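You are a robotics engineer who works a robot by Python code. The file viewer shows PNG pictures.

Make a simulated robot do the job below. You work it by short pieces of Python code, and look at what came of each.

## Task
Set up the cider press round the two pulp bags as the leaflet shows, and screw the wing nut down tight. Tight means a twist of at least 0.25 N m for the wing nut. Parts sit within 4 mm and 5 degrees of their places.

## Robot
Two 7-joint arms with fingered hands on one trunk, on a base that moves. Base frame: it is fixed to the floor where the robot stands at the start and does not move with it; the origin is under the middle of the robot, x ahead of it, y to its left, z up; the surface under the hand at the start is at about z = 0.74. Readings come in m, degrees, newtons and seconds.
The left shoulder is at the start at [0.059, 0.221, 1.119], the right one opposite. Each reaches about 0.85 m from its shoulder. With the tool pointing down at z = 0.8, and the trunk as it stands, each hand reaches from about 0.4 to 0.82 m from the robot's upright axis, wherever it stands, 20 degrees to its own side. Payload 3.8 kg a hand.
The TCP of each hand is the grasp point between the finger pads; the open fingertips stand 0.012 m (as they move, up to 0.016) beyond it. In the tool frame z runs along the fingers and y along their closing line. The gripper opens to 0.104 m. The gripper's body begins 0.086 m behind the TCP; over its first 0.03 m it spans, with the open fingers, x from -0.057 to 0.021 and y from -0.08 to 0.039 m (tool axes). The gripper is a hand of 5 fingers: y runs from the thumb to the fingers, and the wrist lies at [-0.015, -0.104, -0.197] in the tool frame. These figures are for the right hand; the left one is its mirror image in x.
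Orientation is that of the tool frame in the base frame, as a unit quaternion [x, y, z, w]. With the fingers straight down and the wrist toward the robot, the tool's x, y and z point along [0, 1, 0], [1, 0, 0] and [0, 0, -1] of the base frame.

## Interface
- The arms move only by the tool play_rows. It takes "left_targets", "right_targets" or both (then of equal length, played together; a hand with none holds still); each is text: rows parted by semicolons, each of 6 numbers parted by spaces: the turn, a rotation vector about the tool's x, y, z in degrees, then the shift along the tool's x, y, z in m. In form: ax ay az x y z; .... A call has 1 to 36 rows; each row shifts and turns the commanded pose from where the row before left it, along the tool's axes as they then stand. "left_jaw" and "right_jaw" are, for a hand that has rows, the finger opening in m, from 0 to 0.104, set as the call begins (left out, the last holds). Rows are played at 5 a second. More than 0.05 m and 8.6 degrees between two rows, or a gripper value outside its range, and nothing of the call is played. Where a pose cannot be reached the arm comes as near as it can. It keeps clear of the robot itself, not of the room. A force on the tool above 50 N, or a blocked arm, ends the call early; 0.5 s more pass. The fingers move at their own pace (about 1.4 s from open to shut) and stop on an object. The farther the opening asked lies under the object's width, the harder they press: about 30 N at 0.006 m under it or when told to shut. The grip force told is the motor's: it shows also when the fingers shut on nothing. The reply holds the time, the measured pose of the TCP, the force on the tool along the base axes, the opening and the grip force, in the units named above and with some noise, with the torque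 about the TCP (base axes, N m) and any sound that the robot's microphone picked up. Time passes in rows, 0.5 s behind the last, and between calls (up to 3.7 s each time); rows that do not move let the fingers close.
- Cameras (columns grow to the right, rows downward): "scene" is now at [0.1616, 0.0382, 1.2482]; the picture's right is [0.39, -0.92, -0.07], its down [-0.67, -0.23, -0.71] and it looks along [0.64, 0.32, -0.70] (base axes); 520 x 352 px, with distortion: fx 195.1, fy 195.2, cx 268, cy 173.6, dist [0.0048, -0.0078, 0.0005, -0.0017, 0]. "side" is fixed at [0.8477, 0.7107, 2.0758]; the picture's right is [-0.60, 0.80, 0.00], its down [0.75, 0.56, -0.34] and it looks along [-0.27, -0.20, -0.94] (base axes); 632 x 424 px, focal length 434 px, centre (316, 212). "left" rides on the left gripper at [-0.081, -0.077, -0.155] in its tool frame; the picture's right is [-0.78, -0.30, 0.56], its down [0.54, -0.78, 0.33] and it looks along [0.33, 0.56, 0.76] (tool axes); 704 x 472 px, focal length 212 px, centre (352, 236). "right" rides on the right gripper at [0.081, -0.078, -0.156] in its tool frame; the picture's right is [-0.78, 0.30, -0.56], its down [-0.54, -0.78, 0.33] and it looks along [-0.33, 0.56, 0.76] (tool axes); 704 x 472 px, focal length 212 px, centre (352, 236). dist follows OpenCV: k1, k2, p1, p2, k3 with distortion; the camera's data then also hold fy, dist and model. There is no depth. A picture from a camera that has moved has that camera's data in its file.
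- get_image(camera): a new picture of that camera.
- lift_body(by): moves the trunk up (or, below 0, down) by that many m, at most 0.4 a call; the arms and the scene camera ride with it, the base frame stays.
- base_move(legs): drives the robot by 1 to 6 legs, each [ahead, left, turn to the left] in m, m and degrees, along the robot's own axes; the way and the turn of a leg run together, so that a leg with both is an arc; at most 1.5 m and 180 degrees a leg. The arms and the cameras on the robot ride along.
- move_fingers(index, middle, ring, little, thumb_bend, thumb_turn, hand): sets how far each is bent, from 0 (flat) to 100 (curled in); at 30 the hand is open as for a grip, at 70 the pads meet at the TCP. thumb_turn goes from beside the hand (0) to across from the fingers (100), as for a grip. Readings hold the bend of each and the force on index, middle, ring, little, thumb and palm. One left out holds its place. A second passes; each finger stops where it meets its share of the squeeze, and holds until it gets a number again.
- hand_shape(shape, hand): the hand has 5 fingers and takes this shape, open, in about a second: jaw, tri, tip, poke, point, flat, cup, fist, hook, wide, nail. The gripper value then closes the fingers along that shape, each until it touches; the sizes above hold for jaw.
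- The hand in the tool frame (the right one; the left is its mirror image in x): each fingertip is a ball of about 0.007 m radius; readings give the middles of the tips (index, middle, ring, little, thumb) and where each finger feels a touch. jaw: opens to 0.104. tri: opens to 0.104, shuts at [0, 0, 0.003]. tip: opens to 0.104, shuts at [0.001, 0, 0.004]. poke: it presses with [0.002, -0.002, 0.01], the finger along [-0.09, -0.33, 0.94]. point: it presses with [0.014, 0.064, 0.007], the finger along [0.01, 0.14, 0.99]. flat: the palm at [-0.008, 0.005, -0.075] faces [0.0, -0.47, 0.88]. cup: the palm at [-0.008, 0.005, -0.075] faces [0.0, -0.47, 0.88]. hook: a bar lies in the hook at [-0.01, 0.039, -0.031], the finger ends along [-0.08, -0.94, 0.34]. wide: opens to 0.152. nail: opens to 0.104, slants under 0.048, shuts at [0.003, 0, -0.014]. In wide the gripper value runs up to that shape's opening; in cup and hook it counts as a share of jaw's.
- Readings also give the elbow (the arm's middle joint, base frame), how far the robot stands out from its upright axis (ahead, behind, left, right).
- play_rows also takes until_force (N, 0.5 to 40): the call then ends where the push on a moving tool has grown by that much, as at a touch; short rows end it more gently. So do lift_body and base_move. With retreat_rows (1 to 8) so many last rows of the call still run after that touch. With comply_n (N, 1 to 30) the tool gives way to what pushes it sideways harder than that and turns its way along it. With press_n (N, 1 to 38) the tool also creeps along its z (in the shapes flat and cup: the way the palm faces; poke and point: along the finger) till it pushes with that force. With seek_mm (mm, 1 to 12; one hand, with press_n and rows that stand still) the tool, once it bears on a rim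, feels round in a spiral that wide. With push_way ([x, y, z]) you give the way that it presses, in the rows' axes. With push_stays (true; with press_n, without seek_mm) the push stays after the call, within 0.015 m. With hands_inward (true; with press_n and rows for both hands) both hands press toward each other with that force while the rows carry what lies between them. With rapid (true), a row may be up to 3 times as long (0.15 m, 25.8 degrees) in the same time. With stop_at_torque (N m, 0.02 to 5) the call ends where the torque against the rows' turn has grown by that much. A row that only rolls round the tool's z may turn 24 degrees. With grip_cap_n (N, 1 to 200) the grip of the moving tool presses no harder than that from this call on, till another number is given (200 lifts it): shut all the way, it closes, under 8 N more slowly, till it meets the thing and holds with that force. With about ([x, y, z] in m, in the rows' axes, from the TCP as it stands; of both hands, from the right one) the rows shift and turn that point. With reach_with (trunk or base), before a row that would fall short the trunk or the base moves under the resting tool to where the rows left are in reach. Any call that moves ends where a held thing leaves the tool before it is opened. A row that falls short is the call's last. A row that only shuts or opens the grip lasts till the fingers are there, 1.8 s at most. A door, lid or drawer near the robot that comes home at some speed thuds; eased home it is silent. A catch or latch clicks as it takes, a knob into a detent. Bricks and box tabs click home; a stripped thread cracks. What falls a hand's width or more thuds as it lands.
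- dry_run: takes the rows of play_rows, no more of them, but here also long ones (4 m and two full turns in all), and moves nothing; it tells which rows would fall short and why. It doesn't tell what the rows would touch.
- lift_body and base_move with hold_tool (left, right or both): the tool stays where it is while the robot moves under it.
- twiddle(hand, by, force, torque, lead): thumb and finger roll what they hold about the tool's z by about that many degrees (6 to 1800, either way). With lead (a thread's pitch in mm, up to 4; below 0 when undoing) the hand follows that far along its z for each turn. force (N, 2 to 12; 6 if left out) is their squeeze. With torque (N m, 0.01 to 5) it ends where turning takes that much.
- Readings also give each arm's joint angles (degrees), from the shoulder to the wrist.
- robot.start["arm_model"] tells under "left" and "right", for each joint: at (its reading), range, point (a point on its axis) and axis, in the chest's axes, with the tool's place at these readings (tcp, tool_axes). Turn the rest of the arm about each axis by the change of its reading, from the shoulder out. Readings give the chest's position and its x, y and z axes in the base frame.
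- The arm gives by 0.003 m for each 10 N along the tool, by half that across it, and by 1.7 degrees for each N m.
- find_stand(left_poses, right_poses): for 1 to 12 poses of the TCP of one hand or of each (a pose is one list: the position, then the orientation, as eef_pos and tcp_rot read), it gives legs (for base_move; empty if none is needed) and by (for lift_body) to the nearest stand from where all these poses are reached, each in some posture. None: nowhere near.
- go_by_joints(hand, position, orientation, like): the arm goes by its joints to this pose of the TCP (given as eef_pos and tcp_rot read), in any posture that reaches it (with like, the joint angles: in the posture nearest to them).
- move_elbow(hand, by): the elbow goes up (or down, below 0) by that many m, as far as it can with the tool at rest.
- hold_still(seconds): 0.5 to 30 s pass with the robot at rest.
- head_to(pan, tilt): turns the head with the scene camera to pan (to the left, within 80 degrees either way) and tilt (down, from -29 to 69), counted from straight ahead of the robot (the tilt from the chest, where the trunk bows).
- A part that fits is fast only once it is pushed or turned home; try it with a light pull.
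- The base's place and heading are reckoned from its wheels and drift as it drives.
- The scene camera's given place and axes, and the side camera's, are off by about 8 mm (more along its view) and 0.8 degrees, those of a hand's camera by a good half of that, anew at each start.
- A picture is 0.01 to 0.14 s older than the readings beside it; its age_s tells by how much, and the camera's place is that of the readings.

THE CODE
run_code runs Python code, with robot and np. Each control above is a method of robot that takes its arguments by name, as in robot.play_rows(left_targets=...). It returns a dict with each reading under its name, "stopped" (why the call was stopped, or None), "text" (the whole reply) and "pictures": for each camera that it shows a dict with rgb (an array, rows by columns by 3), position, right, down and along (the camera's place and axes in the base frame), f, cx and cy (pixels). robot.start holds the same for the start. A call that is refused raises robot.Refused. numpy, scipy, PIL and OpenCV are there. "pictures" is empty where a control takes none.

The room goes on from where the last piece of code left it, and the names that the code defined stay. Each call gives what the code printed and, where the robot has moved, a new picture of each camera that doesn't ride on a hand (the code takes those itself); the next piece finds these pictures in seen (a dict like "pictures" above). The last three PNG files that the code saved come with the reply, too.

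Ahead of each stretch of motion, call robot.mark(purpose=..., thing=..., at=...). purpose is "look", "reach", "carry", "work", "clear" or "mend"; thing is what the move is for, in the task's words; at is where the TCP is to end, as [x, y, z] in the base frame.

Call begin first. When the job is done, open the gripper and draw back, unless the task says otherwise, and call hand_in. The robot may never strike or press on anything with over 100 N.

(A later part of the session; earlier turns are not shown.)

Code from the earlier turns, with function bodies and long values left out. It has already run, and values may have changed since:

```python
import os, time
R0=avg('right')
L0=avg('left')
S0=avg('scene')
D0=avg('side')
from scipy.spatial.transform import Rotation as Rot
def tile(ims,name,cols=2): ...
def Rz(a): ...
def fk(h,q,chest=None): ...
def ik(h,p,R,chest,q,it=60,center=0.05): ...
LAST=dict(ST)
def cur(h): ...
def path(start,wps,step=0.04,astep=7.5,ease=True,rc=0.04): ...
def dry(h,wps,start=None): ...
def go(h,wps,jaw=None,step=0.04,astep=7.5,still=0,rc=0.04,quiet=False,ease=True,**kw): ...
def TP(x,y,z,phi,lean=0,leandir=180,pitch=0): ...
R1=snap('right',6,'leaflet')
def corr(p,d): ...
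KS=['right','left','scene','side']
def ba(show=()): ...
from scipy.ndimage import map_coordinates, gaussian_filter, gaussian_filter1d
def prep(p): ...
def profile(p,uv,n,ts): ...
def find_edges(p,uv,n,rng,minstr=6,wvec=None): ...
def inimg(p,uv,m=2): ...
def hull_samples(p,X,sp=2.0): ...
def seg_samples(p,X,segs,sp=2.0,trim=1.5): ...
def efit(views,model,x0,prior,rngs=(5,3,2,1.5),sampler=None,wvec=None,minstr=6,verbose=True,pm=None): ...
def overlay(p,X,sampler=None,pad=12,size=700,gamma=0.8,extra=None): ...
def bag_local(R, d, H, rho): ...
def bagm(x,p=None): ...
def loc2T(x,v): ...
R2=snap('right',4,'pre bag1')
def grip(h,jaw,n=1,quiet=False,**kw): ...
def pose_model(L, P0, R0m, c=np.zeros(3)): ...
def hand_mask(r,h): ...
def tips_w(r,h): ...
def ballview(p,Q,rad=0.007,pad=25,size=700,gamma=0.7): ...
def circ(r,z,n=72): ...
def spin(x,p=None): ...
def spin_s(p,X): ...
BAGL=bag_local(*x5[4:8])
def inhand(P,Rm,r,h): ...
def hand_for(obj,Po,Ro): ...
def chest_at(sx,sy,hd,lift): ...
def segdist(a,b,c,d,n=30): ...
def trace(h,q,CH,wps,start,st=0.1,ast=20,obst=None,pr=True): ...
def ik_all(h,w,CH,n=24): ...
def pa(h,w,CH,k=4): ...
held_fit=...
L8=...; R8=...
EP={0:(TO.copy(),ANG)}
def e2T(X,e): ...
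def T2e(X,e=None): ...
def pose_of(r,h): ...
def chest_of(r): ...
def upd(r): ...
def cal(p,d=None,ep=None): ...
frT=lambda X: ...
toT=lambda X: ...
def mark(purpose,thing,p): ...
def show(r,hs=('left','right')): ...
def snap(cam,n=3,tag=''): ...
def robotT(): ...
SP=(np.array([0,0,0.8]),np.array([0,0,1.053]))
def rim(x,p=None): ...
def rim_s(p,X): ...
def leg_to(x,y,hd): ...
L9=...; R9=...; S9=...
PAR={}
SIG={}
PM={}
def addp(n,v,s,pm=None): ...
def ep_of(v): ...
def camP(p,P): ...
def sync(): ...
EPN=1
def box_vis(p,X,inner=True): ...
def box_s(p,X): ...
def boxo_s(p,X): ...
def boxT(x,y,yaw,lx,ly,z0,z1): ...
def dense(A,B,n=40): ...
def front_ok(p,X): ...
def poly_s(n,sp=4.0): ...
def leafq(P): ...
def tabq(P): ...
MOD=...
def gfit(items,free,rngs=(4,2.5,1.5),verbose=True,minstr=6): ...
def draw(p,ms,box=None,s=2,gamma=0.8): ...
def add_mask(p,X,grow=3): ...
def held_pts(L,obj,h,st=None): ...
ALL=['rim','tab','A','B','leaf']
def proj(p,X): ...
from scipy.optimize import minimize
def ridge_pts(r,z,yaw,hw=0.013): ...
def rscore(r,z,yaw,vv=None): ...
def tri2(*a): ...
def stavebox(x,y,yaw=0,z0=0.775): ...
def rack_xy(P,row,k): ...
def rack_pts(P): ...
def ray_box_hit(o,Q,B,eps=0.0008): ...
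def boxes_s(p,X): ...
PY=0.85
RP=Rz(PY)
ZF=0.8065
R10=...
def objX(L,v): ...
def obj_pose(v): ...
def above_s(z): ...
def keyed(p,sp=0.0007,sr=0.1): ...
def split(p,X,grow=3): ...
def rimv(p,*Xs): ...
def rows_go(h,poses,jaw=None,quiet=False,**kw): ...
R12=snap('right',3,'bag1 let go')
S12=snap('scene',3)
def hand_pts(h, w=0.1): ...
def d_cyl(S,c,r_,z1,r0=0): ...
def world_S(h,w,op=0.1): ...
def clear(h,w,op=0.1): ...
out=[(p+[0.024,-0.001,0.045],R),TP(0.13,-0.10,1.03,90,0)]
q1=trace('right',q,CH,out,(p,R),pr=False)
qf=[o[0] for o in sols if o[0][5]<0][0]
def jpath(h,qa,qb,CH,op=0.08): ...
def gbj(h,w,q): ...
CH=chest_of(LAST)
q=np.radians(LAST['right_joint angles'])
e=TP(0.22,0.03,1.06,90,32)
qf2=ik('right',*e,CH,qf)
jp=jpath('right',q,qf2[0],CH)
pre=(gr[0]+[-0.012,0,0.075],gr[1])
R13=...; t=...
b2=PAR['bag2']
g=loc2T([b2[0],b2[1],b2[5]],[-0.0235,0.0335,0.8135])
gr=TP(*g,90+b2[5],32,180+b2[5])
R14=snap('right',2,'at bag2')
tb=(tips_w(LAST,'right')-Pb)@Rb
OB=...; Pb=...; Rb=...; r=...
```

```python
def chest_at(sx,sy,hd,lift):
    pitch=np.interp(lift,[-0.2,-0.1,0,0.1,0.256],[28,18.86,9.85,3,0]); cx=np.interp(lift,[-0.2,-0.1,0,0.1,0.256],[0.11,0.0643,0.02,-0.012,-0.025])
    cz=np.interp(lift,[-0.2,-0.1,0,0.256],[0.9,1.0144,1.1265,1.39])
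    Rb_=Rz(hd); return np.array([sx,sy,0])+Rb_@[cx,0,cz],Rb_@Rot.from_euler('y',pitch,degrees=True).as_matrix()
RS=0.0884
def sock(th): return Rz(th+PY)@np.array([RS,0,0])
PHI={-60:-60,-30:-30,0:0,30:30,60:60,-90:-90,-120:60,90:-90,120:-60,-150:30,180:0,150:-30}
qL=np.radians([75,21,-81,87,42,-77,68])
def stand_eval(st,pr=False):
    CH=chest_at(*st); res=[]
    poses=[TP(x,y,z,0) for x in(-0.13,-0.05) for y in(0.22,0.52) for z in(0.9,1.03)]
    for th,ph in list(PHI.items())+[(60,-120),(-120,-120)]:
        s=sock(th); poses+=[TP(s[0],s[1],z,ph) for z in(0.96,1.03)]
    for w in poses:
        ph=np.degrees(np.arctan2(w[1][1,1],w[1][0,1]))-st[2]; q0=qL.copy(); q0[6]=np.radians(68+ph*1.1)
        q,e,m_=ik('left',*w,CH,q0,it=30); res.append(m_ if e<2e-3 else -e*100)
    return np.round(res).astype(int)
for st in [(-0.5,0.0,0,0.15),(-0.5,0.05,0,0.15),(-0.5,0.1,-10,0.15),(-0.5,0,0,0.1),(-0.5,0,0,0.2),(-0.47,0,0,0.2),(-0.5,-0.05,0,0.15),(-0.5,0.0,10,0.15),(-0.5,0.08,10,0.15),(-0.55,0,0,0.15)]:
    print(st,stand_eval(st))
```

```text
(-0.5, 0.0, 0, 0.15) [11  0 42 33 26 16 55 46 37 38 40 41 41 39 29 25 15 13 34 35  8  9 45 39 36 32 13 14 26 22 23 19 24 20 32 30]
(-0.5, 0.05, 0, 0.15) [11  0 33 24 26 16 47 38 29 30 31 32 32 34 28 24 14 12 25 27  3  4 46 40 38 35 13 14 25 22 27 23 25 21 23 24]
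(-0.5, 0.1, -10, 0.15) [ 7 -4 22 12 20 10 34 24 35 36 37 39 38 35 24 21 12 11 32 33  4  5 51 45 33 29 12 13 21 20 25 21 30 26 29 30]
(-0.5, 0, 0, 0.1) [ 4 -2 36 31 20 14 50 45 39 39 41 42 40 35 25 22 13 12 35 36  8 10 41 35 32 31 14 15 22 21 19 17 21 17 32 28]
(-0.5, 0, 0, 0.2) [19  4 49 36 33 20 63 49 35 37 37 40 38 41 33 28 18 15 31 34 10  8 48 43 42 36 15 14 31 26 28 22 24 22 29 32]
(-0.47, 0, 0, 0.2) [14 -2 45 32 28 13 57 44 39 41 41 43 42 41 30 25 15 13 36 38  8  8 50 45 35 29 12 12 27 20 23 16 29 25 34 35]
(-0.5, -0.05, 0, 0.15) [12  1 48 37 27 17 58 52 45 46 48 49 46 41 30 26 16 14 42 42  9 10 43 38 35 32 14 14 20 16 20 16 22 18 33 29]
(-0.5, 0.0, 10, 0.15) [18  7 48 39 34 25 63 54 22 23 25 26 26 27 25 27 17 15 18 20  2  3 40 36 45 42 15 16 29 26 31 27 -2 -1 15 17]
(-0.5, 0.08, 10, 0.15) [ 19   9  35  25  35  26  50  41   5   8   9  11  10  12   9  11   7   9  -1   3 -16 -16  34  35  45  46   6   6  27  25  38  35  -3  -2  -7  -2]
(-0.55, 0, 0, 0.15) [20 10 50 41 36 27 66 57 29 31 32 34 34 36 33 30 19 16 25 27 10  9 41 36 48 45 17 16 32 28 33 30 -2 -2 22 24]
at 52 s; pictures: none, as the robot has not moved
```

```python
for st in [(-0.53,-0.03,0,0.22),(-0.53,0,-5,0.22),(-0.55,-0.03,-8,0.22),(-0.53,0.0,0,0.25),(-0.53,0.03,-5,0.25),(-0.52,-0.05,0,0.25),(-0.55,0.03,-10,0.2)]:
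    print(st,stand_eval(st))
fin=hand_for(OB,RP@[0.0,0.0145,ZF+0.003],Rz(PY)); print(fin, clear('right',fin,0.06))
th=np.array([[0,-0.0395,0.003],[0,-0.044,-0.013],[0,-0.044,-0.03],[0,-0.044,-0.045]])@fin[1].T+fin[0]; print(th)
q=np.radians([78,41,-80,124,39,-63,5])
for st in [(-0.53,0,-5,0.0),(-0.53,0,-5,0.1),(-0.53,0,-5,0.22)]:
    o=ik('right',*fin,chest_at(*st),q); print(st,np.degrees(o[0]).round(),o[1:],fk('right',o[0],chest_at(*st))[2][3])
```

```text
(-0.53, -0.03, 0, 0.22) [28 12 52 47 43 28 57 62 33 36 36 40 38 41 37 34 24 19 29 33 14 11 46 42 51 44 20 17 36 30 35 29 -3 -1 26 31]
(-0.53, 0, -5, 0.22) [24  8 54 39 39 24 63 53 37 40 39 43 41 44 37 31 22 17 33 36 13 10 50 45 47 40 18 15 35 29 33 26 -1 22 30 34]
(-0.55, -0.03, -8, 0.22) [26 10 36 38 41 26 43 53 43 47 46 50 47 50 40 33 24 18 39 43 14 11 49 44 48 42 20 16 34 27 33 26 -2  9 37 33]
(-0.53, 0.0, 0, 0.25) [33 15 50 45 48 31 62 61 24 30 28 33 29 34 29 34 27 21 18 26  5 10 47 45 56 48 22 18 39 33 42 34 -4 -2 12 23]
(-0.53, 0.03, -5, 0.25) [30 11 54 37 44 27 55 52 28 33 31 36 32 37 32 34 25 19 23 29  4 10 52 48 52 44 21 16 37 30 40 32 -3 -1 18 26]
(-0.52, -0.05, 0, 0.25) [33 14 33 49 47 30 47 61 35 40 38 43 40 44 39 36 26 21 31 36 15 11 48 44 53 45 22 17 37 29 37 29 -3 -1 28 33]
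(-0.55, 0.03, -10, 0.2) [21  6 47 32 36 22 60 46 38 41 41 44 42 45 35 30 20 16 34 37 13 10 51 45 45 39 17 15 32 27 33 27 -1 22 31 33]
(array([-0.0253,  0.0477,  0.8855]), array([[-0.8151, -0.103 ,  0.57  ],
       [-0.1135,  0.9934,  0.0173],
       [-0.568 , -0.0506, -0.8215]])) 0.002653687751008181
[[-0.0195  0.0086  0.8851]
 [-0.0282  0.0038  0.8984]
 [-0.0379  0.0035  0.9124]
 [-0.0464  0.0033  0.9247]]
(-0.53, 0, -5, 0.0) [ 78.  28. -77. 107.  59. -53. -34.] (np.float64(4.887703804725067e-16), np.float64(36.549145777653195)) [-0.2462 -0.3573  1.0238]
(-0.53, 0, -5, 0.1) [ 62.  24. -80.  93.  56. -41. -44.] (np.float64(2.5915143925404023e-16), np.float64(46.99119339035493)) [-0.2895 -0.3355  1.0878]
(-0.53, 0, -5, 0.22) [ 52.  17. -86.  73.  59. -26. -56.] (np.float64(2.7005357882175066e-16), np.float64(39.639543789390814)) [-0.3116 -0.2967  1.1734]
at 52 s; pictures: none, as the robot has not moved
```

```python
p,R=cur('right'); w1=(np.array([0.235,0.13,0.945]),fin[1])
t=dry('right',[w1]); print(t, min(clear('right',w,0.06) for w in path((p,R),[w1],0.02)))
if t.startswith('every'):
    r=go('right',[w1],step=0.035)
    r=upd(robot.lift_body(by=0.1)); show(r); print(r['chest position'],r['chest axes'])
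    p,R=cur('right')
    pre=(fin[0]+[-0.004,0.008,0.045],fin[1])
    wps=[(np.array([0.08,0.115,1.05]),fin[1]),(np.array([-0.035,0.08,1.03]),fin[1]),pre]
    cl=[round(clear('right',w,0.06),3) for w in path((p,R),wps,0.03)]; print(cl)
    bagc=[round(float(np.hypot(*((BAGL@OB[1].T+OB[0])@w[1].T+w[0])[:,:2].T).min()-0.01),3) for w in path((p,R),wps,0.03)]; print(bagc)
    t=dry('right',wps+[fin]); print(t); print(trace('right',np.radians(LAST['right_joint angles']),chest_of(LAST),wps+[fin],(p,R),pr=False))
    if t.startswith('every') and min(cl)>0.006 and not r['stopped']:
        r=go('right',wps,step=0.03,still=1)
        R16=snap('right',3,'bag2 over pocket'); S16=snap('scene',3); D16=snap('side',3)
        vs=[cal(p) for p in (R16,D16)]
        OB,Xf,(Pb,Rb)=held_fit(vs,BAGL,OB,'right',None,np.array([-0.02,0.026,0.08]),0.0015)
        print(Pb,Rot.from_matrix(Rb@Rz(PY).T).as_rotvec(degrees=True)); print(tips_w(LAST,'right'))
        tile([overlay(v,Xf,pad=50,gamma=0.7) for v in vs],'a.png')
```

```text
every row is in reach 0.05662287931057184
right T [0.2352 0.1309 0.9451] phi 95.9 z [ 0.571  0.014 -0.821] F [ 0.1 -0.  -5.3] M [0.03 0.19 0.  ] w 0.0388 g 29.7
   q [109.5, 14.8, -67.2, 60.2, 74.1, -63.6, -45.8] ff [13.5, 10.3, 5.0, 2.7, 32.4, 0.0] bend [57.0, 54.0, 54.0, 57.0, 54.0, 100.0] elbow [-0.021 -0.237  1.018]
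t 53.9 | right joints allow a turn about the tool's z of: [150.0, -30.0]
left T [-0.2546  0.3949  1.1095] phi 19.1 z [-0.005 -0.003 -1.   ] F [ 0.2 -0.4  0.8] M [0.   0.   0.01] w 0.1039 g 0.1
   q [24.6, 67.8, 36.2, 123.7, 79.0, -111.6, 20.6] ff [0.0, 0.1, 0.0, 0.0, 0.1, 0.0] bend [30.0, 30.0, 30.0, 30.0, 30.0, 97.0] elbow [-0.544  0.395  1.035]
right T [0.2381 0.1311 1.0406] phi 96.0 z [ 0.566  0.016 -0.824] F [ 0.3  0.3 -7.2] M [0.05 0.13 0.01] w 0.0386 g 30.1
   q [93.3, -0.4, -41.0, 38.7, 53.9, -66.8, -62.9] ff [12.9, 10.8, 4.2, 3.3, 32.3, 0.0] bend [57.0, 54.0, 54.0, 57.0, 54.0, 100.0] elbow [-0.085 -0.183  1.115]
t 55.6 | 
[0.1491, 0.2885, 1.1298] [[0.8706, 0.4618, -0.1698], [-0.4686, 0.8834, -0.0002], [0.1499, 0.0798, 0.9855]]
[0.083, 0.07, 0.065, 0.068, 0.076, 0.072, 0.056, 0.039, 0.031, 0.027, 0.025, 0.019, 0.013, 0.01]
[0.193, 0.166, 0.14, 0.116, 0.095, 0.075, 0.061, 0.055, 0.059, 0.065, 0.056, 0.053, 0.05, 0.049]
every row is in reach
(array([ 1.2808,  0.6956, -1.3174,  2.1625,  0.6801, -1.1232, -0.0717]), np.float64(0.0), 20, np.float64(0.129))
right T [-0.0305  0.0568  0.9301] phi 95.9 z [ 0.578  0.022 -0.816] F [-0.4 -0.4 -6.4] M [ 0.07  0.11 -0.01] w 0.0385 g 30.0
   q [57.1, 27.6, -52.2, 124.9, 35.8, -81.9, -18.3] ff [13.5, 10.8, 3.8, 3.1, 31.7, 0.0] bend [57.0, 55.0, 54.0, 57.0, 54.0, 100.0] elbow [-0.122 -0.341  0.953]
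t 58.9 | right joints allow a turn about the tool's z of: [130.0, -200.0]
fit [ 0.0017  0.0006  0.002  -1.9175  0.5093  2.8018] 
 sd [0.0004 0.0002 0.0006 0.1796 0.4662 0.1595] 
 res [(125, 0.16), (66, 0.51)]
[-0.0024  0.023   0.8567] [-1.5511 -0.0413  2.7847]
[[-0.0354  0.0795  0.9221]
 [-0.0226  0.0855  0.9324]
 [-0.0112  0.0879  0.9454]
 [-0.0057  0.0879  0.9637]
 [-0.0255  0.0186  0.9297]]
at 59 s; pictures: scene, side, a.png
```

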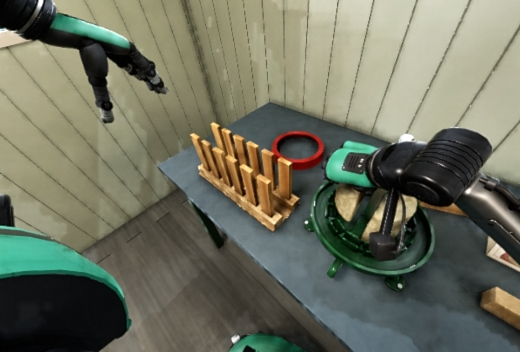

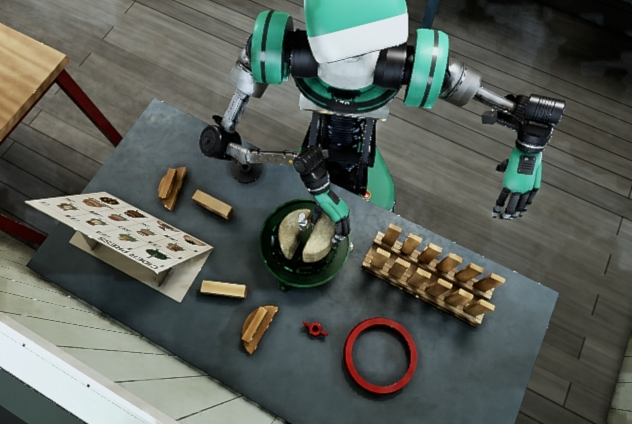

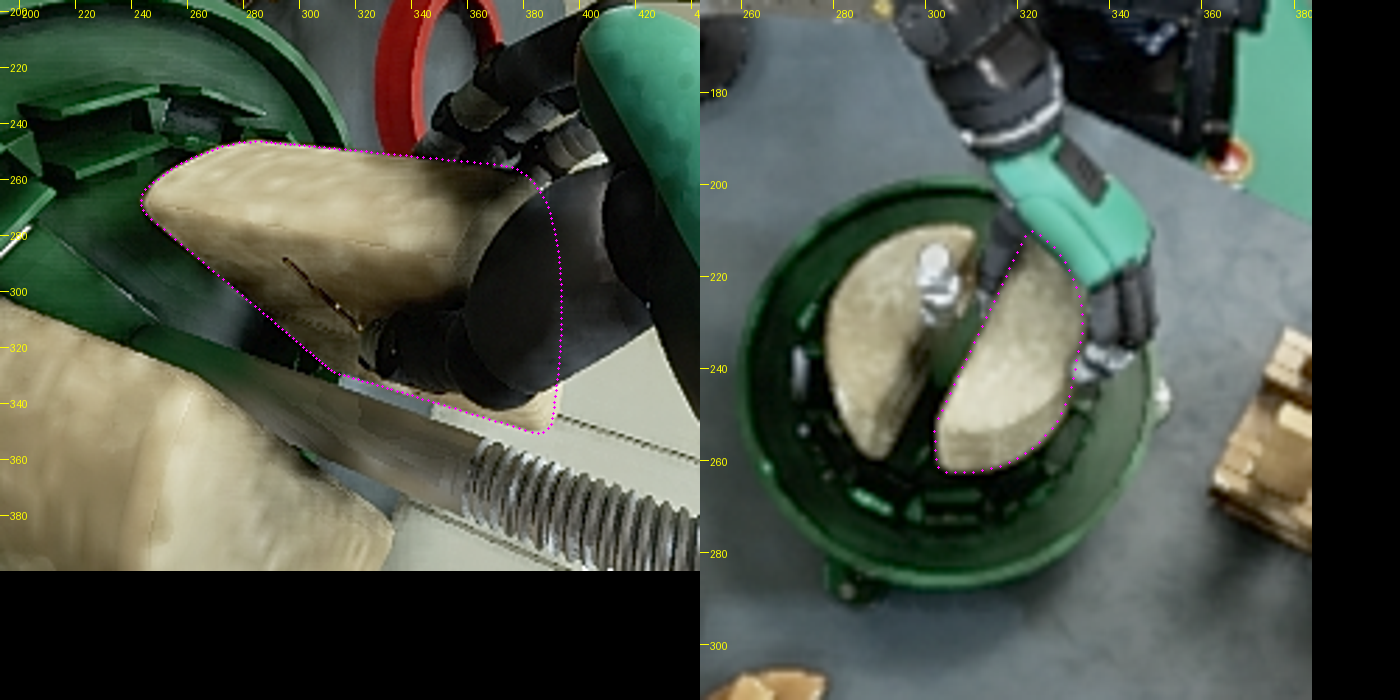

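```python
def set_obj(name,L,P,Rm,sig,smp=hull_samples):
    yaw=np.degrees(np.arctan2(Rm[1,0],Rm[0,0])); rv=Rot.from_matrix(Rm@Rz(yaw).T).as_rotvec(degrees=True)
    addp(name,np.r_[P,rv[:2],yaw],sig); MOD[name]=(lambda P_:objX(L,P_[name]),smp)
set_obj('bag2',BAGL,Pb,Rb,[.003,.003,.002,2,2,2]); X1=MOD['bag1'][0](PAR)
gfit([(rimv(R16,Xf,X1),['rim']),(R16,['bag2','bag1']),(rimv(D16,Xf,X1),['rim']),(D16,['bag2'])],['bag2',R16['key'],D16['key']],rngs=(3,2,1.5),verbose=2)
draw(R16,['bag1','bag2','rim']).save('a.png')
OB=inhand(*obj_pose(PAR['bag2']),LAST,'right')
fin=hand_for(OB,RP@[0.0,0.0135,ZF+0.003],Rz(PY)); print(fin, clear('right',fin,0.06))
print(np.array([[0,-0.0395,0.003],[0,-0.044,-0.013],[0,-0.044,-0.03],[0,-0.044,-0.045]])@fin[1].T+fin[0])
```

```text
bag2 [-0.0057  0.024   0.8548 -1.4165  0.2399  3.7314] sd [0.0006 0.0003 0.0007 0.2583 0.5929 0.2174]
pic140612103669376 [-0.0015 -0.0028 -0.0012  0.0943 -0.1022  0.0366] sd [0.0003 0.0002 0.0001 0.0604 0.0566 0.0549]
pic140612119607872 [-0.     -0.     -0.0002  0.0054 -0.0213 -0.0074] sd [0.0007 0.0007 0.0007 0.0326 0.0336 0.0992]
  right bag2 over pocket [('rim', 515, 0.16)]
  right bag2 over pocket [('bag2', 124, 0.13), ('bag1', 172, 0.2)]
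  side  [('rim', 229, 0.4)]
  side  [('bag2', 66, 0.34)]
(array([-0.0238,  0.0457,  0.8855]), array([[-0.811 , -0.0519,  0.5828],
       [-0.0546,  0.9984,  0.0129],
       [-0.5826, -0.0213, -0.8125]])) 0.0019188102692975564
[[-0.02    0.0063  0.8839]
 [-0.029   0.0016  0.897 ]
 [-0.039   0.0014  0.9108]
 [-0.0477  0.0012  0.923 ]]
at 59 s; pictures: a.png
```

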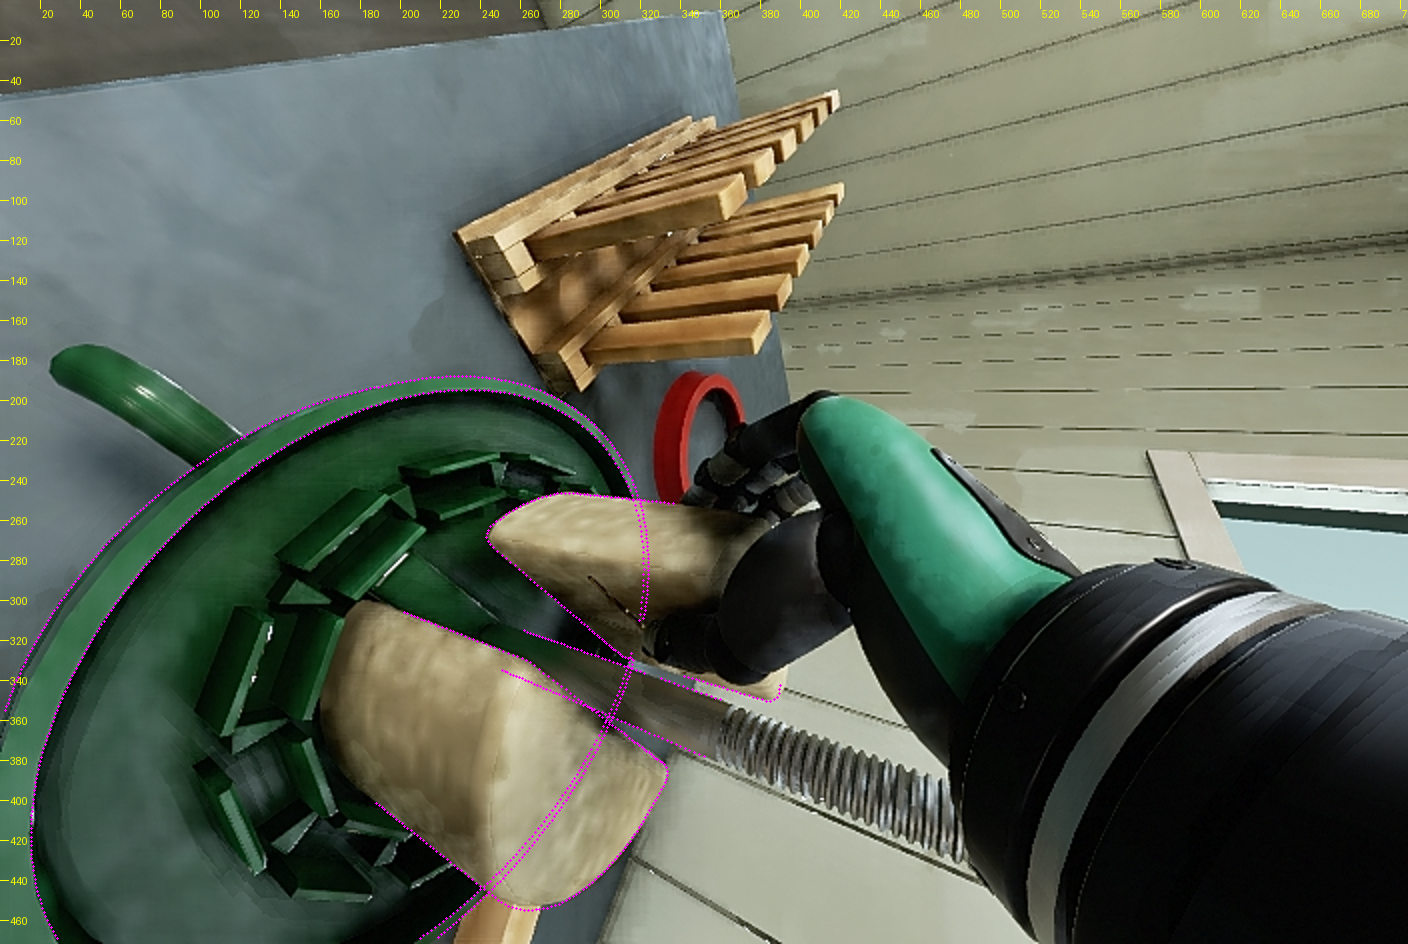

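```python
def nokey(p,*Xs):
    q=dict(p); q.pop('key',None)
    for X in Xs: add_mask(q,X)
    return q
X10=held_pts(BAGL,inhand(*obj_pose(np.array([0.0042,-0.0201,0.8506,1.3,-1.8,181.3])),R10['state'],'right'),'right',R10['state'])
IT1=[(R9,ALL+['rack']),(S9,['rim','tab','B','rack']),(L9,['tab','rim','rack']),(nokey(R10,X10),['rim','tab','rack']),(nokey(R12,X1),['rim','tab','rack']),(nokey(R16,X1,Xf),['rim','tab','rack']),(nokey(S12,X1),['rim','tab','rack']),(nokey(S16),['tab','rack'])]
IT0=[(R0,ALL),(L0,ALL+['rack']),(S0,ALL+['rack']),(D0,ALL+['rack']),(R1,['leaf','A']),(R2,['leaf','tab']),(R8,ALL),(L8,ALL)]
t0=time.time()
gfit(IT0+IT1,['rim','tab','blk','A','B','leaf','rack','stv','ep0','ep1']+['cam_'+k for k in KS],rngs=(3,2,1.5),verbose=2); print(time.time()-t0)
```

```text
rim [0.137  0.8289 0.1347 0.8043 0.1309] sd [0.0001 0.0001 0.0001 0.0003 0.0001]
tab [-0.2394 -0.7497  0.7487  0.7411] sd [0.0001 0.0003 0.0007 0.0002]
blk [0.0338 0.1297 0.0424] sd [0.0001 0.0003 0.0002]
A [ 0.0158 -0.3289 -0.0092] sd [0.0001 0.0002 0.1198]
B [ 0.232  -0.1513 21.2129] sd [0.0003 0.0003 0.3004]
leaf [ 0.1333 -0.2585  0.7453  0.2849  1.0056 -0.6807  1.0602] sd [0.0003 0.0001 0.0004 0.0003 0.0002 0.0003 0.047 ]
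rack [-0.1302 -0.0502  0.2199  0.0599 -0.027 ] sd [0.0001 0.0001 0.0002 0.0001 0.0293]
stv [0.013  0.0376 0.9185] sd [0.0001 0.0001 0.0002]
ep0 [-0.0007  0.0006  0.1456] sd [0.0002 0.0002 0.0219]
ep1 [-0.0006  0.0042  0.4639] sd [0.0001 0.0001 0.0219]
cam_right [ 0.0039 -0.0012 -0.0021  0.1725  0.027  -0.0912] sd [0.0002 0.0002 0.0001 0.0156 0.0173 0.0192]
cam_left [-0.0022  0.0032 -0.0128 -0.1737 -0.1552  0.3137] sd [0.0004 0.0003 0.0003 0.0319 0.0343 0.022 ]
cam_scene [-0.001  -0.0037 -0.005  -0.2738 -0.4464  0.0401] sd [0.0003 0.0003 0.0002 0.0331 0.0242 0.0225]
cam_side [-0.0009  0.0005  0.002   0.0756 -0.3389 -0.0743] sd [0.0018 0.002  0.0009 0.0862 0.0756 0.0346]
  right  [('rim', 507, 0.13), ('tab', 82, 0.24), ('A', 78, 0.17), ('B', 85, 0.12), ('leaf', 110, 0.16)]
  left  [('rim', 239, 0.2), ('tab', 148, 0.34), ('A', 107, 0.13), ('B', 68, 0.12), ('leaf', 123, 0.09), ('rack', 210, 0.14)]
  scene  [('rim', 208, 0.41), ('tab', 158, 0.44), ('A', 56, 0.28), ('B', 46, 0.25), ('leaf', 122, 0.21), ('rack', 295, 0.2)]
  side  [('rim', 245, 0.33), ('tab', 163, 0.17), ('A', 63, 0.19), ('B', 74, 0.45), ('leaf', 119, 0.3), ('rack', 244, 0.3)]
  right leaflet [('leaf', 277, 0.13), ('A', 25, 0.83)]
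  right pre bag1 [('leaf', 164, 0.07), ('tab', 58, 0.19)]
  right bag1 lowered [('rim', 253, 0.37), ('tab', 114, 0.2), ('A', 75, 0.27), ('B', 55, 0.26), ('leaf', 82, 0.16)]
  left  [('rim', 216, 0.17), ('tab', 124, 0.17), ('A', 128, 0.2), ('B', 79, 0.23), ('leaf', 106, 0.13)]
  right after drive [('rim', 348, 0.27), ('tab', 118, 0.28), ('A', 250, 0.08), ('B', 84, 0.16), ('leaf', 82, 0.38), ('rack', 372, 0.2)]
  scene  [('rim', 486, 0.14), ('tab', 102, 0.54), ('B', 78, 0.25), ('rack', 485, 0.2)]
  left  [('tab', 81, 0.44), ('rim', 247, 0.13), ('rack', 603, 0.23)]
  right bag1 over pocket [('rim', 414, 1.0), ('tab', 141, 0.51), ('rack', 531, 0.72)]
  right bag1 let go [('rim', 543, 0.4), ('tab', 141, 1.06), ('rack', 586, 0.45)]
  right bag2 over pocket [('rim', 515, 0.16), ('tab', 109, 0.16), ('rack', 671, 0.17)]
  scene  [('rim', 395, 0.14), ('tab', 105, 0.37), ('rack', 482, 0.18)]
  scene  [('tab', 91, 0.33), ('rack', 334, 0.18)]
44.7840530872345
at 59 s; pictures: none, as the robot has not moved
```

```python
vsr=[cal(p) for p in (nokey(R9),S9,L9,R0,L8,L0)]
for v in vsr:
    g=v['rgb'][...,1].astype(np.float32); g=np.minimum(g,np.percentile(g,85)); v['_r']=gaussian_filter(g,0.5)-gaussian_filter(g,1.6)
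for r0 in (0.078,0.098):
    o=minimize(lambda x:-rscore(x[0]/1e3,x[1]/1e3,x[2]),[r0*1e3,835,0.8],method='Nelder-Mead',options=dict(initial_simplex=np.array([[r0*1e3,835,0.8]]*4)+np.vstack([np.zeros(3),np.eye(3)])))
    print(o.x,o.fun)
ZF=0.8127; ZSP=1.058; SP=(np.array([0,0,0.8]),np.array([0,0,ZSP]))
def clear(h,w,op=0.1): return float(d_cyl(world_S(h,w,op),(0,0),0.0105,ZSP).min())
addp('bagd',[0.071,0.0123,0.1019],[.001,.001,.002])
for n in('bag1','bag2'): PAR[n][2]+=0.005; PM[n]=PAR[n].copy()
BL=lambda P:bag_local(*P['bagd'],0.0059)
MOD['bag1']=(lambda P:objX(BL(P),P['bag1']),above_s(0.841)); MOD['bag2']=(lambda P:objX(BL(P),P['bag2']),hull_samples)
for p in (R12,S12,R16,D16): PAR[p['key']]*=0
gfit([(rimv(R12,X1),['rim']),(rimv(S12,X1),['rim']),(R12,['bag1']),(S12,['bag1']),(rimv(R16,Xf,X1),['rim','rack']),(R16,['bag2','bag1']),(rimv(D16,Xf,X1),['rim']),(D16,['bag2','bag1'])],['bag1','bag2','bagd']+[p['key'] for p in (R12,S12,R16,D16)],rngs=(3,2,1.5),verbose=2)
BAGL=BL(PAR)
OB=inhand(*obj_pose(PAR['bag2']),LAST,'right')
fin=hand_for(OB,RP@[0.0,0.0135,PAR['bag1'][2]],Rz(PY)); print(fin, clear('right',fin,0.06))
print(np.array([[0,-0.0395,0.003],[0,-0.044,-0.013],[0,-0.044,-0.03],[0,-0.044,-0.045]])@fin[1].T+fin[0])
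```

```text
[ 78.0504 835.1058   0.6754] -10646.46484375
[ 98.3249 835.1189   0.841 ] -12210.4423828125
bag1 [  0.0009  -0.012    0.8147  -0.129   -0.1254 180.2877] sd [0.0003 0.0002 0.001  0.1435 0.2213 0.1206]
bag2 [-0.0054  0.0241  0.8604 -1.4192  0.5001  3.7122] sd [0.0006 0.0003 0.0008 0.2771 0.6527 0.2242]
bagd [0.0712 0.0123 0.1023] sd [0.0005 0.0005 0.001 ]
pic140612119741120 [ 0.0004 -0.0005 -0.0006  0.0658 -0.0044  0.0254] sd [0.0003 0.0003 0.0001 0.0612 0.0652 0.0847]
pic140612105756032 [ 0.     -0.0001 -0.0002 -0.0238 -0.0139 -0.006 ] sd [0.0004 0.0005 0.0004 0.0678 0.0636 0.0802]
pic140612103669376 [-0.0001  0.0002  0.      0.0227 -0.0092  0.0158] sd [0.0002 0.0001 0.0001 0.0234 0.0493 0.0286]
pic140612119607872 [ 0.      0.     -0.0002 -0.0047 -0.0029 -0.0054] sd [0.0007 0.0007 0.0007 0.0325 0.0334 0.099 ]
  right bag1 let go [('rim', 545, 0.11)]
  scene  [('rim', 396, 0.14)]
  right bag1 let go [('bag1', 86, 0.11)]
  scene  [('bag1', 77, 0.19)]
  right bag2 over pocket [('rim', 503, 0.14), ('rack', 671, 0.16)]
  right bag2 over pocket [('bag2', 124, 0.13), ('bag1', 173, 0.18)]
  side  [('rim', 229, 0.4)]
  side  [('bag2', 66, 0.3), ('bag1', 34, 0.13)]
(array([-0.0243,  0.046 ,  0.885 ]), array([[-0.8083, -0.0522,  0.5865],
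       [-0.0551,  0.9984,  0.013 ],
       [-0.5862, -0.0218, -0.8099]])) 0.0025503886446853544
[[-0.0205  0.0066  0.8834]
 [-0.0296  0.0019  0.8965]
 [-0.0396  0.0017  0.9102]
 [-0.0484  0.0015  0.9224]]
at 59 s; pictures: none, as the robot has not moved
```

```python
mark('carry','left pulp bag',fin[0])
r=go('right',[(fin[0]+[0,0,0.027],fin[1]),(fin[0]+[0,0,-0.005],fin[1])],step=0.005,rc=0.002,until_force=6,ease=False)
R17=snap('right',3,'bag2 down'); D17=snap('side',3)
p,R=cur('right'); set_obj('bag2',BAGL,p+R@OB[0],R@OB[1],[.003,.003,.002,2,2,2],above_s(0.841)); Xf=MOD['bag2'][0](PAR)
gfit([(rimv(R17,Xf,X1),['rim','rack']),(R17,['bag2','bag1']),(rimv(D17,Xf,X1),['rim']),(D17,['bag2'])],['bag2',R17['key'],D17['key']],rngs=(3,2,1.5),verbose=2)
tile([draw(R17,['bag1','bag2','rim'],(130,190,430,472),3.2),draw(D17,['bag1','bag2','rim'],(250,180,360,290),6)],'a.png')
```

```text
right T [-0.0259  0.0452  0.8834] phi 93.0 z [ 0.585  0.011 -0.811] F [ 0.1 -0.1 -3.4] M [0.07 0.05 0.  ] w 0.0385 g 29.9
   q [50.4, 31.7, -54.4, 125.5, 28.4, -74.9, -16.1] ff [13.4, 10.6, 3.6, 2.7, 31.5, 0.0] bend [57.0, 55.0, 54.0, 57.0, 54.0, 100.0] elbow [-0.139 -0.367  0.931]
t 61.4 | right joints allow a turn about the tool's z of: [120.0, -210.0]
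bag2 [-0.0006  0.0132  0.8138  0.409   0.357  -0.2561] sd [0.0016 0.0014 0.0013 0.9006 1.2159 0.5638]
pic140612103667904 [ 0.0003  0.0004  0.0014  0.0666 -0.0299 -0.005 ] sd [0.0002 0.0001 0.0001 0.0176 0.042  0.0235]
pic140612119597504 [ 0.      0.     -0.0002 -0.0035  0.0021 -0.0027] sd [0.0007 0.0007 0.0007 0.033  0.0339 0.0995]
  right bag2 down [('rim', 540, 0.17), ('rack', 749, 0.16)]
  right bag2 down [('bag2', 28, 0.22), ('bag1', 169, 0.26)]
  side  [('rim', 230, 0.42)]
  side  [('bag2', 42, 0.28)]
at 61 s; pictures: scene, side, a.png
```

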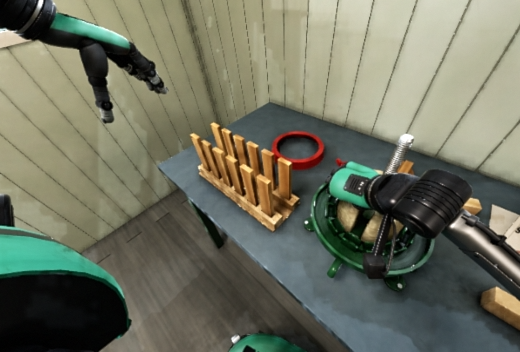

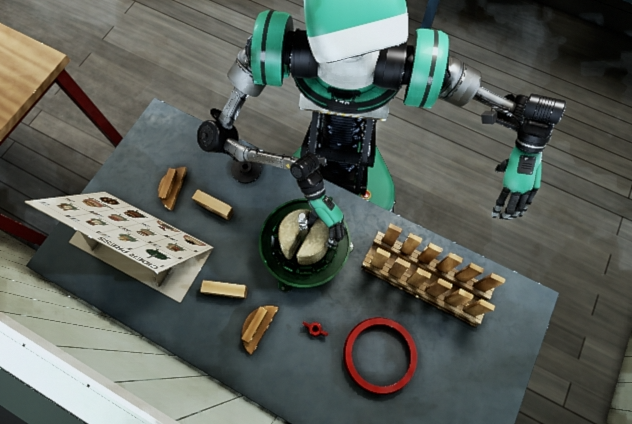

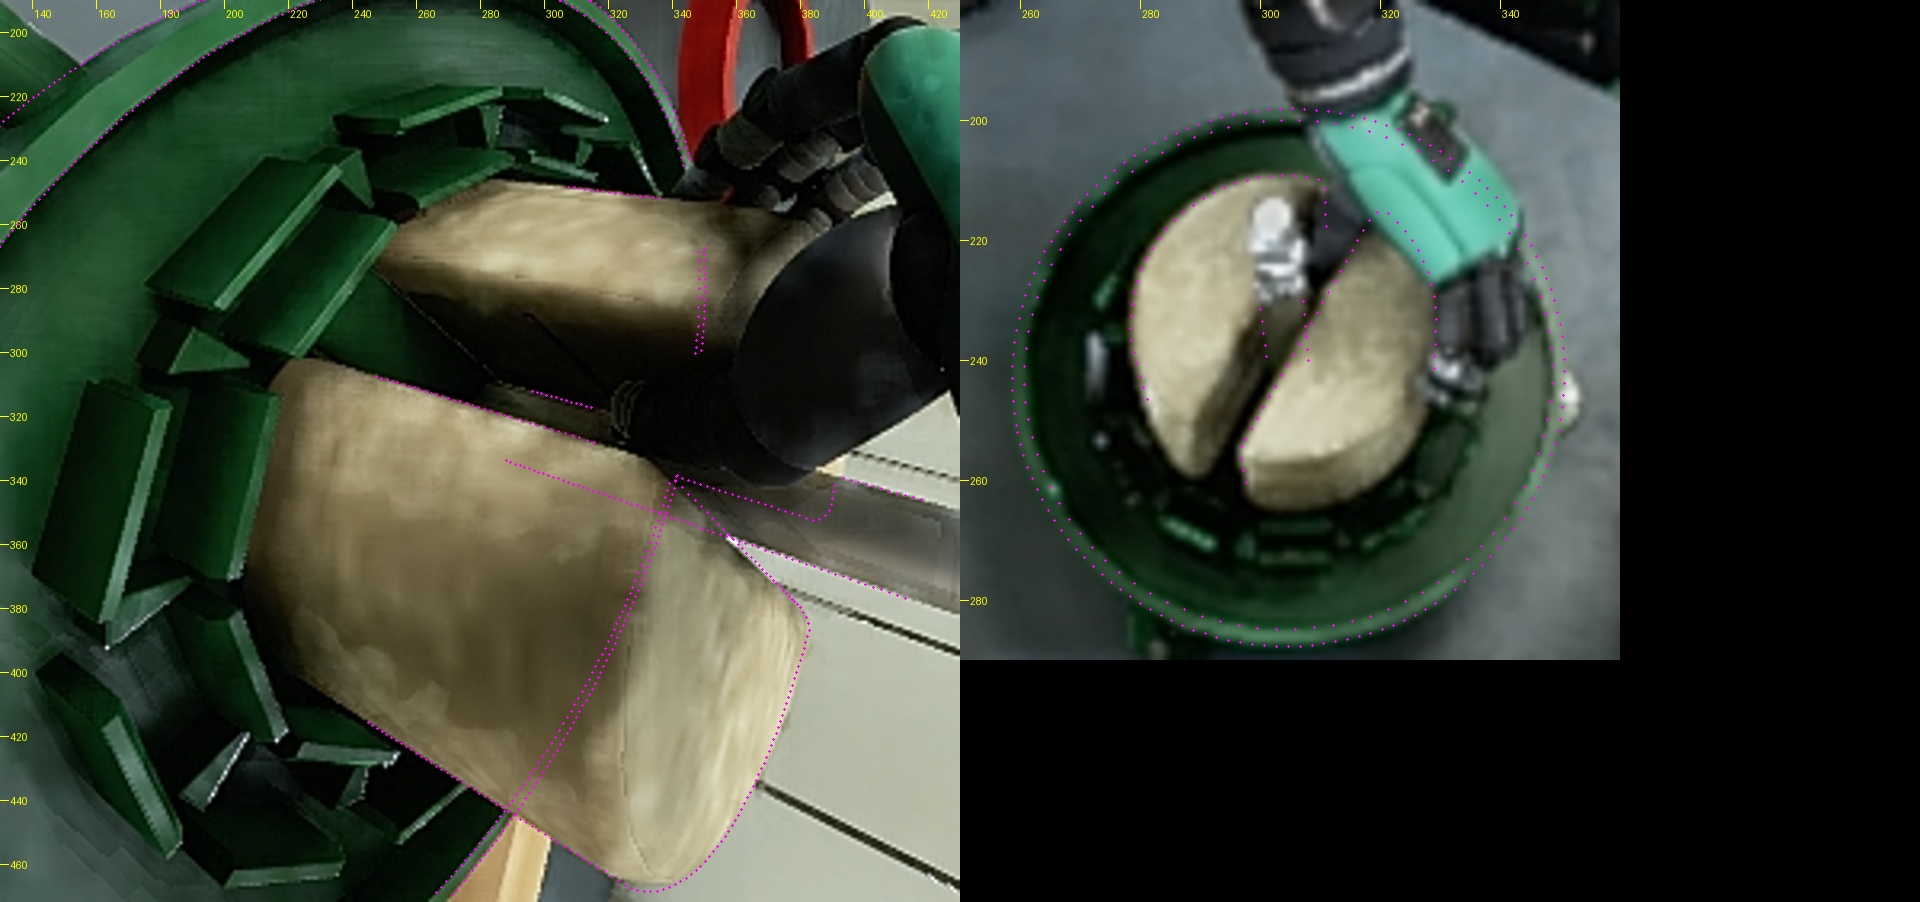

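```python
p,R=cur('right'); w=(p-0.065*R[:,2]+[0,-0.001,0],R)
mark('clear','left pulp bag',w[0]+[0,0,0.23])
r=grip('right',0.065,1)
if max(r['right_finger forces'])<2.5:
    r=go('right',[w],step=0.02)
    R18=snap('right',3,'bags done')
    r=upd(robot.lift_body(by=0.23)); show(r); print(r['chest position'],r['chest axes'],r['trunk travel left (down, up)'])
    R19=snap('right',3,'bags from above'); D19=snap('side',3); L19=snap('left',3); S19=snap('scene',3)
    MOD['bag2']=(lambda P:objX(BAGL,P['bag2']),above_s(0.841)); MOD['bag1']=(lambda P:objX(BAGL,P['bag1']),above_s(0.841))
    for n in('bag1','bag2'): PM[n]=PAR[n].copy(); PM[n][3:5]=0; SIG[n]=np.array([.003,.003,.001,.3,.3,2])
    X2=MOD['bag2'][0](PAR)
    gfit([(rimv(p,X2,X1),['rim','rack']) for p in(R18,R19,D19)]+[(p,['bag1','bag2']) for p in(R18,R19,D19)],['bag1','bag2']+[p['key'] for p in(R18,R19,D19)],rngs=(3,2,1.5),verbose=2)
    draw(R19,['bag1','bag2','rim']).save('a.png'); draw(D19,['bag1','bag2','rim'],(250,180,360,290),6).save('b.png')
```

```text
right T [-0.0255  0.0461  0.8817] phi 93.0 z [ 0.589  0.006 -0.808] F [-0.1 -0.4  0.8] M [-0.   -0.01 -0.03] w 0.0672 g 0.0
   q [50.4, 31.7, -54.6, 125.4, 28.2, -74.8, -16.3] ff [0.0, 0.0, 0.0, 0.1, 0.3, 0.0] bend [45.0, 45.0, 45.0, 45.0, 44.0, 99.0] elbow [-0.139 -0.367  0.931]
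t 62.7 | right joints allow a turn about the tool's z of: [120.0, -210.0]
   tips [[0.0064, 0.0384, 0.0039], [-0.0117, 0.0402, 0.0042], [-0.0284, 0.04, -0.0002], [-0.0418, 0.0416, -0.0123], [0.0005, -0.0412, 0.0027]]
right T [-0.0624  0.0414  0.9368] phi 92.9 z [ 0.584  0.012 -0.812] F [-0.3 -0.2  0.1] M [ 0.    0.   -0.01] w 0.0665 g 0.0
   q [54.5, 28.6, -52.5, 132.8, 31.2, -86.3, -12.1] ff [0.0, 0.1, 0.0, 0.0, 0.1, 0.0] bend [45.0, 45.0, 45.0, 45.0, 45.0, 99.0] elbow [-0.125 -0.346  0.942]
t 64.8 | right joints allow a turn about the tool's z of: [120.0, -210.0]
left T [-0.2562  0.3932  1.3415] phi 19.2 z [-0.004 -0.002 -1.   ] F [ 0.2  0.1 -0.1] M [ 0.01 -0.   -0.01] w 0.1039 g 0.2
   q [25.6, 68.9, 19.8, 117.7, 74.7, -106.0, 19.8] ff [0.0, 0.0, 0.0, 0.0, 0.0, 0.0] bend [30.0, 30.0, 30.0, 30.0, 30.0, 97.0] elbow [-0.574  0.384  1.288]
right T [-0.0626  0.0421  1.1653] phi 92.9 z [ 0.584  0.012 -0.812] F [ 0.3  0.1 -0.5] M [-0.   -0.02  0.04] w 0.0665 g 0.0
   q [47.3, 28.8, -53.4, 123.4, 33.4, -78.8, -15.7] ff [0.0, 0.0, 0.0, 0.0, 0.0, 0.1] bend [45.0, 45.0, 45.0, 45.0, 45.0, 99.0] elbow [-0.163 -0.36   1.192]
t 68.2 | 
[0.1051, 0.2656, 1.3616] [[0.8834, 0.4686, -0.0026], [-0.4686, 0.8834, -0.0002], [0.0022, 0.0013, 1.0]] [-0.431, 0.026]
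bag1 [  0.0009  -0.0116   0.8147   0.057   -0.145  180.7355] sd [0.0006 0.0002 0.0003 0.1621 0.2638 0.163 ]
bag2 [-0.0015  0.0122  0.8144  0.1092 -0.0169 -0.4902] sd [0.0006 0.0005 0.0006 0.2573 0.2872 0.439 ]
pic140612103291392 [ 0.0011  0.0009 -0.0003 -0.037   0.0013  0.0612] sd [0.0003 0.0002 0.0001 0.0225 0.051  0.028 ]
pic140612119750208 [ 0.0011  0.0004  0.     -0.0329  0.0979 -0.0518] sd [0.0004 0.0004 0.0003 0.0318 0.0567 0.0399]
pic140612103301056 [ 0.      0.0001  0.0001 -0.0034 -0.0126 -0.008 ] sd [0.0007 0.0007 0.0006 0.0318 0.0313 0.0503]
  right bags done [('rim', 523, 0.12), ('rack', 620, 0.13)]
  right bags from above [('rim', 485, 0.11), ('rack', 450, 0.15)]
  side  [('rim', 229, 0.34), ('rack', 237, 0.28)]
  right bags done [('bag1', 136, 0.2), ('bag2', 48, 0.27)]
  right bags from above [('bag1', 107, 0.19), ('bag2', 61, 0.23)]
  side  [('bag1', 34, 0.23), ('bag2', 42, 0.16)]
at 68 s; pictures: scene, side, a.png, b.png
```

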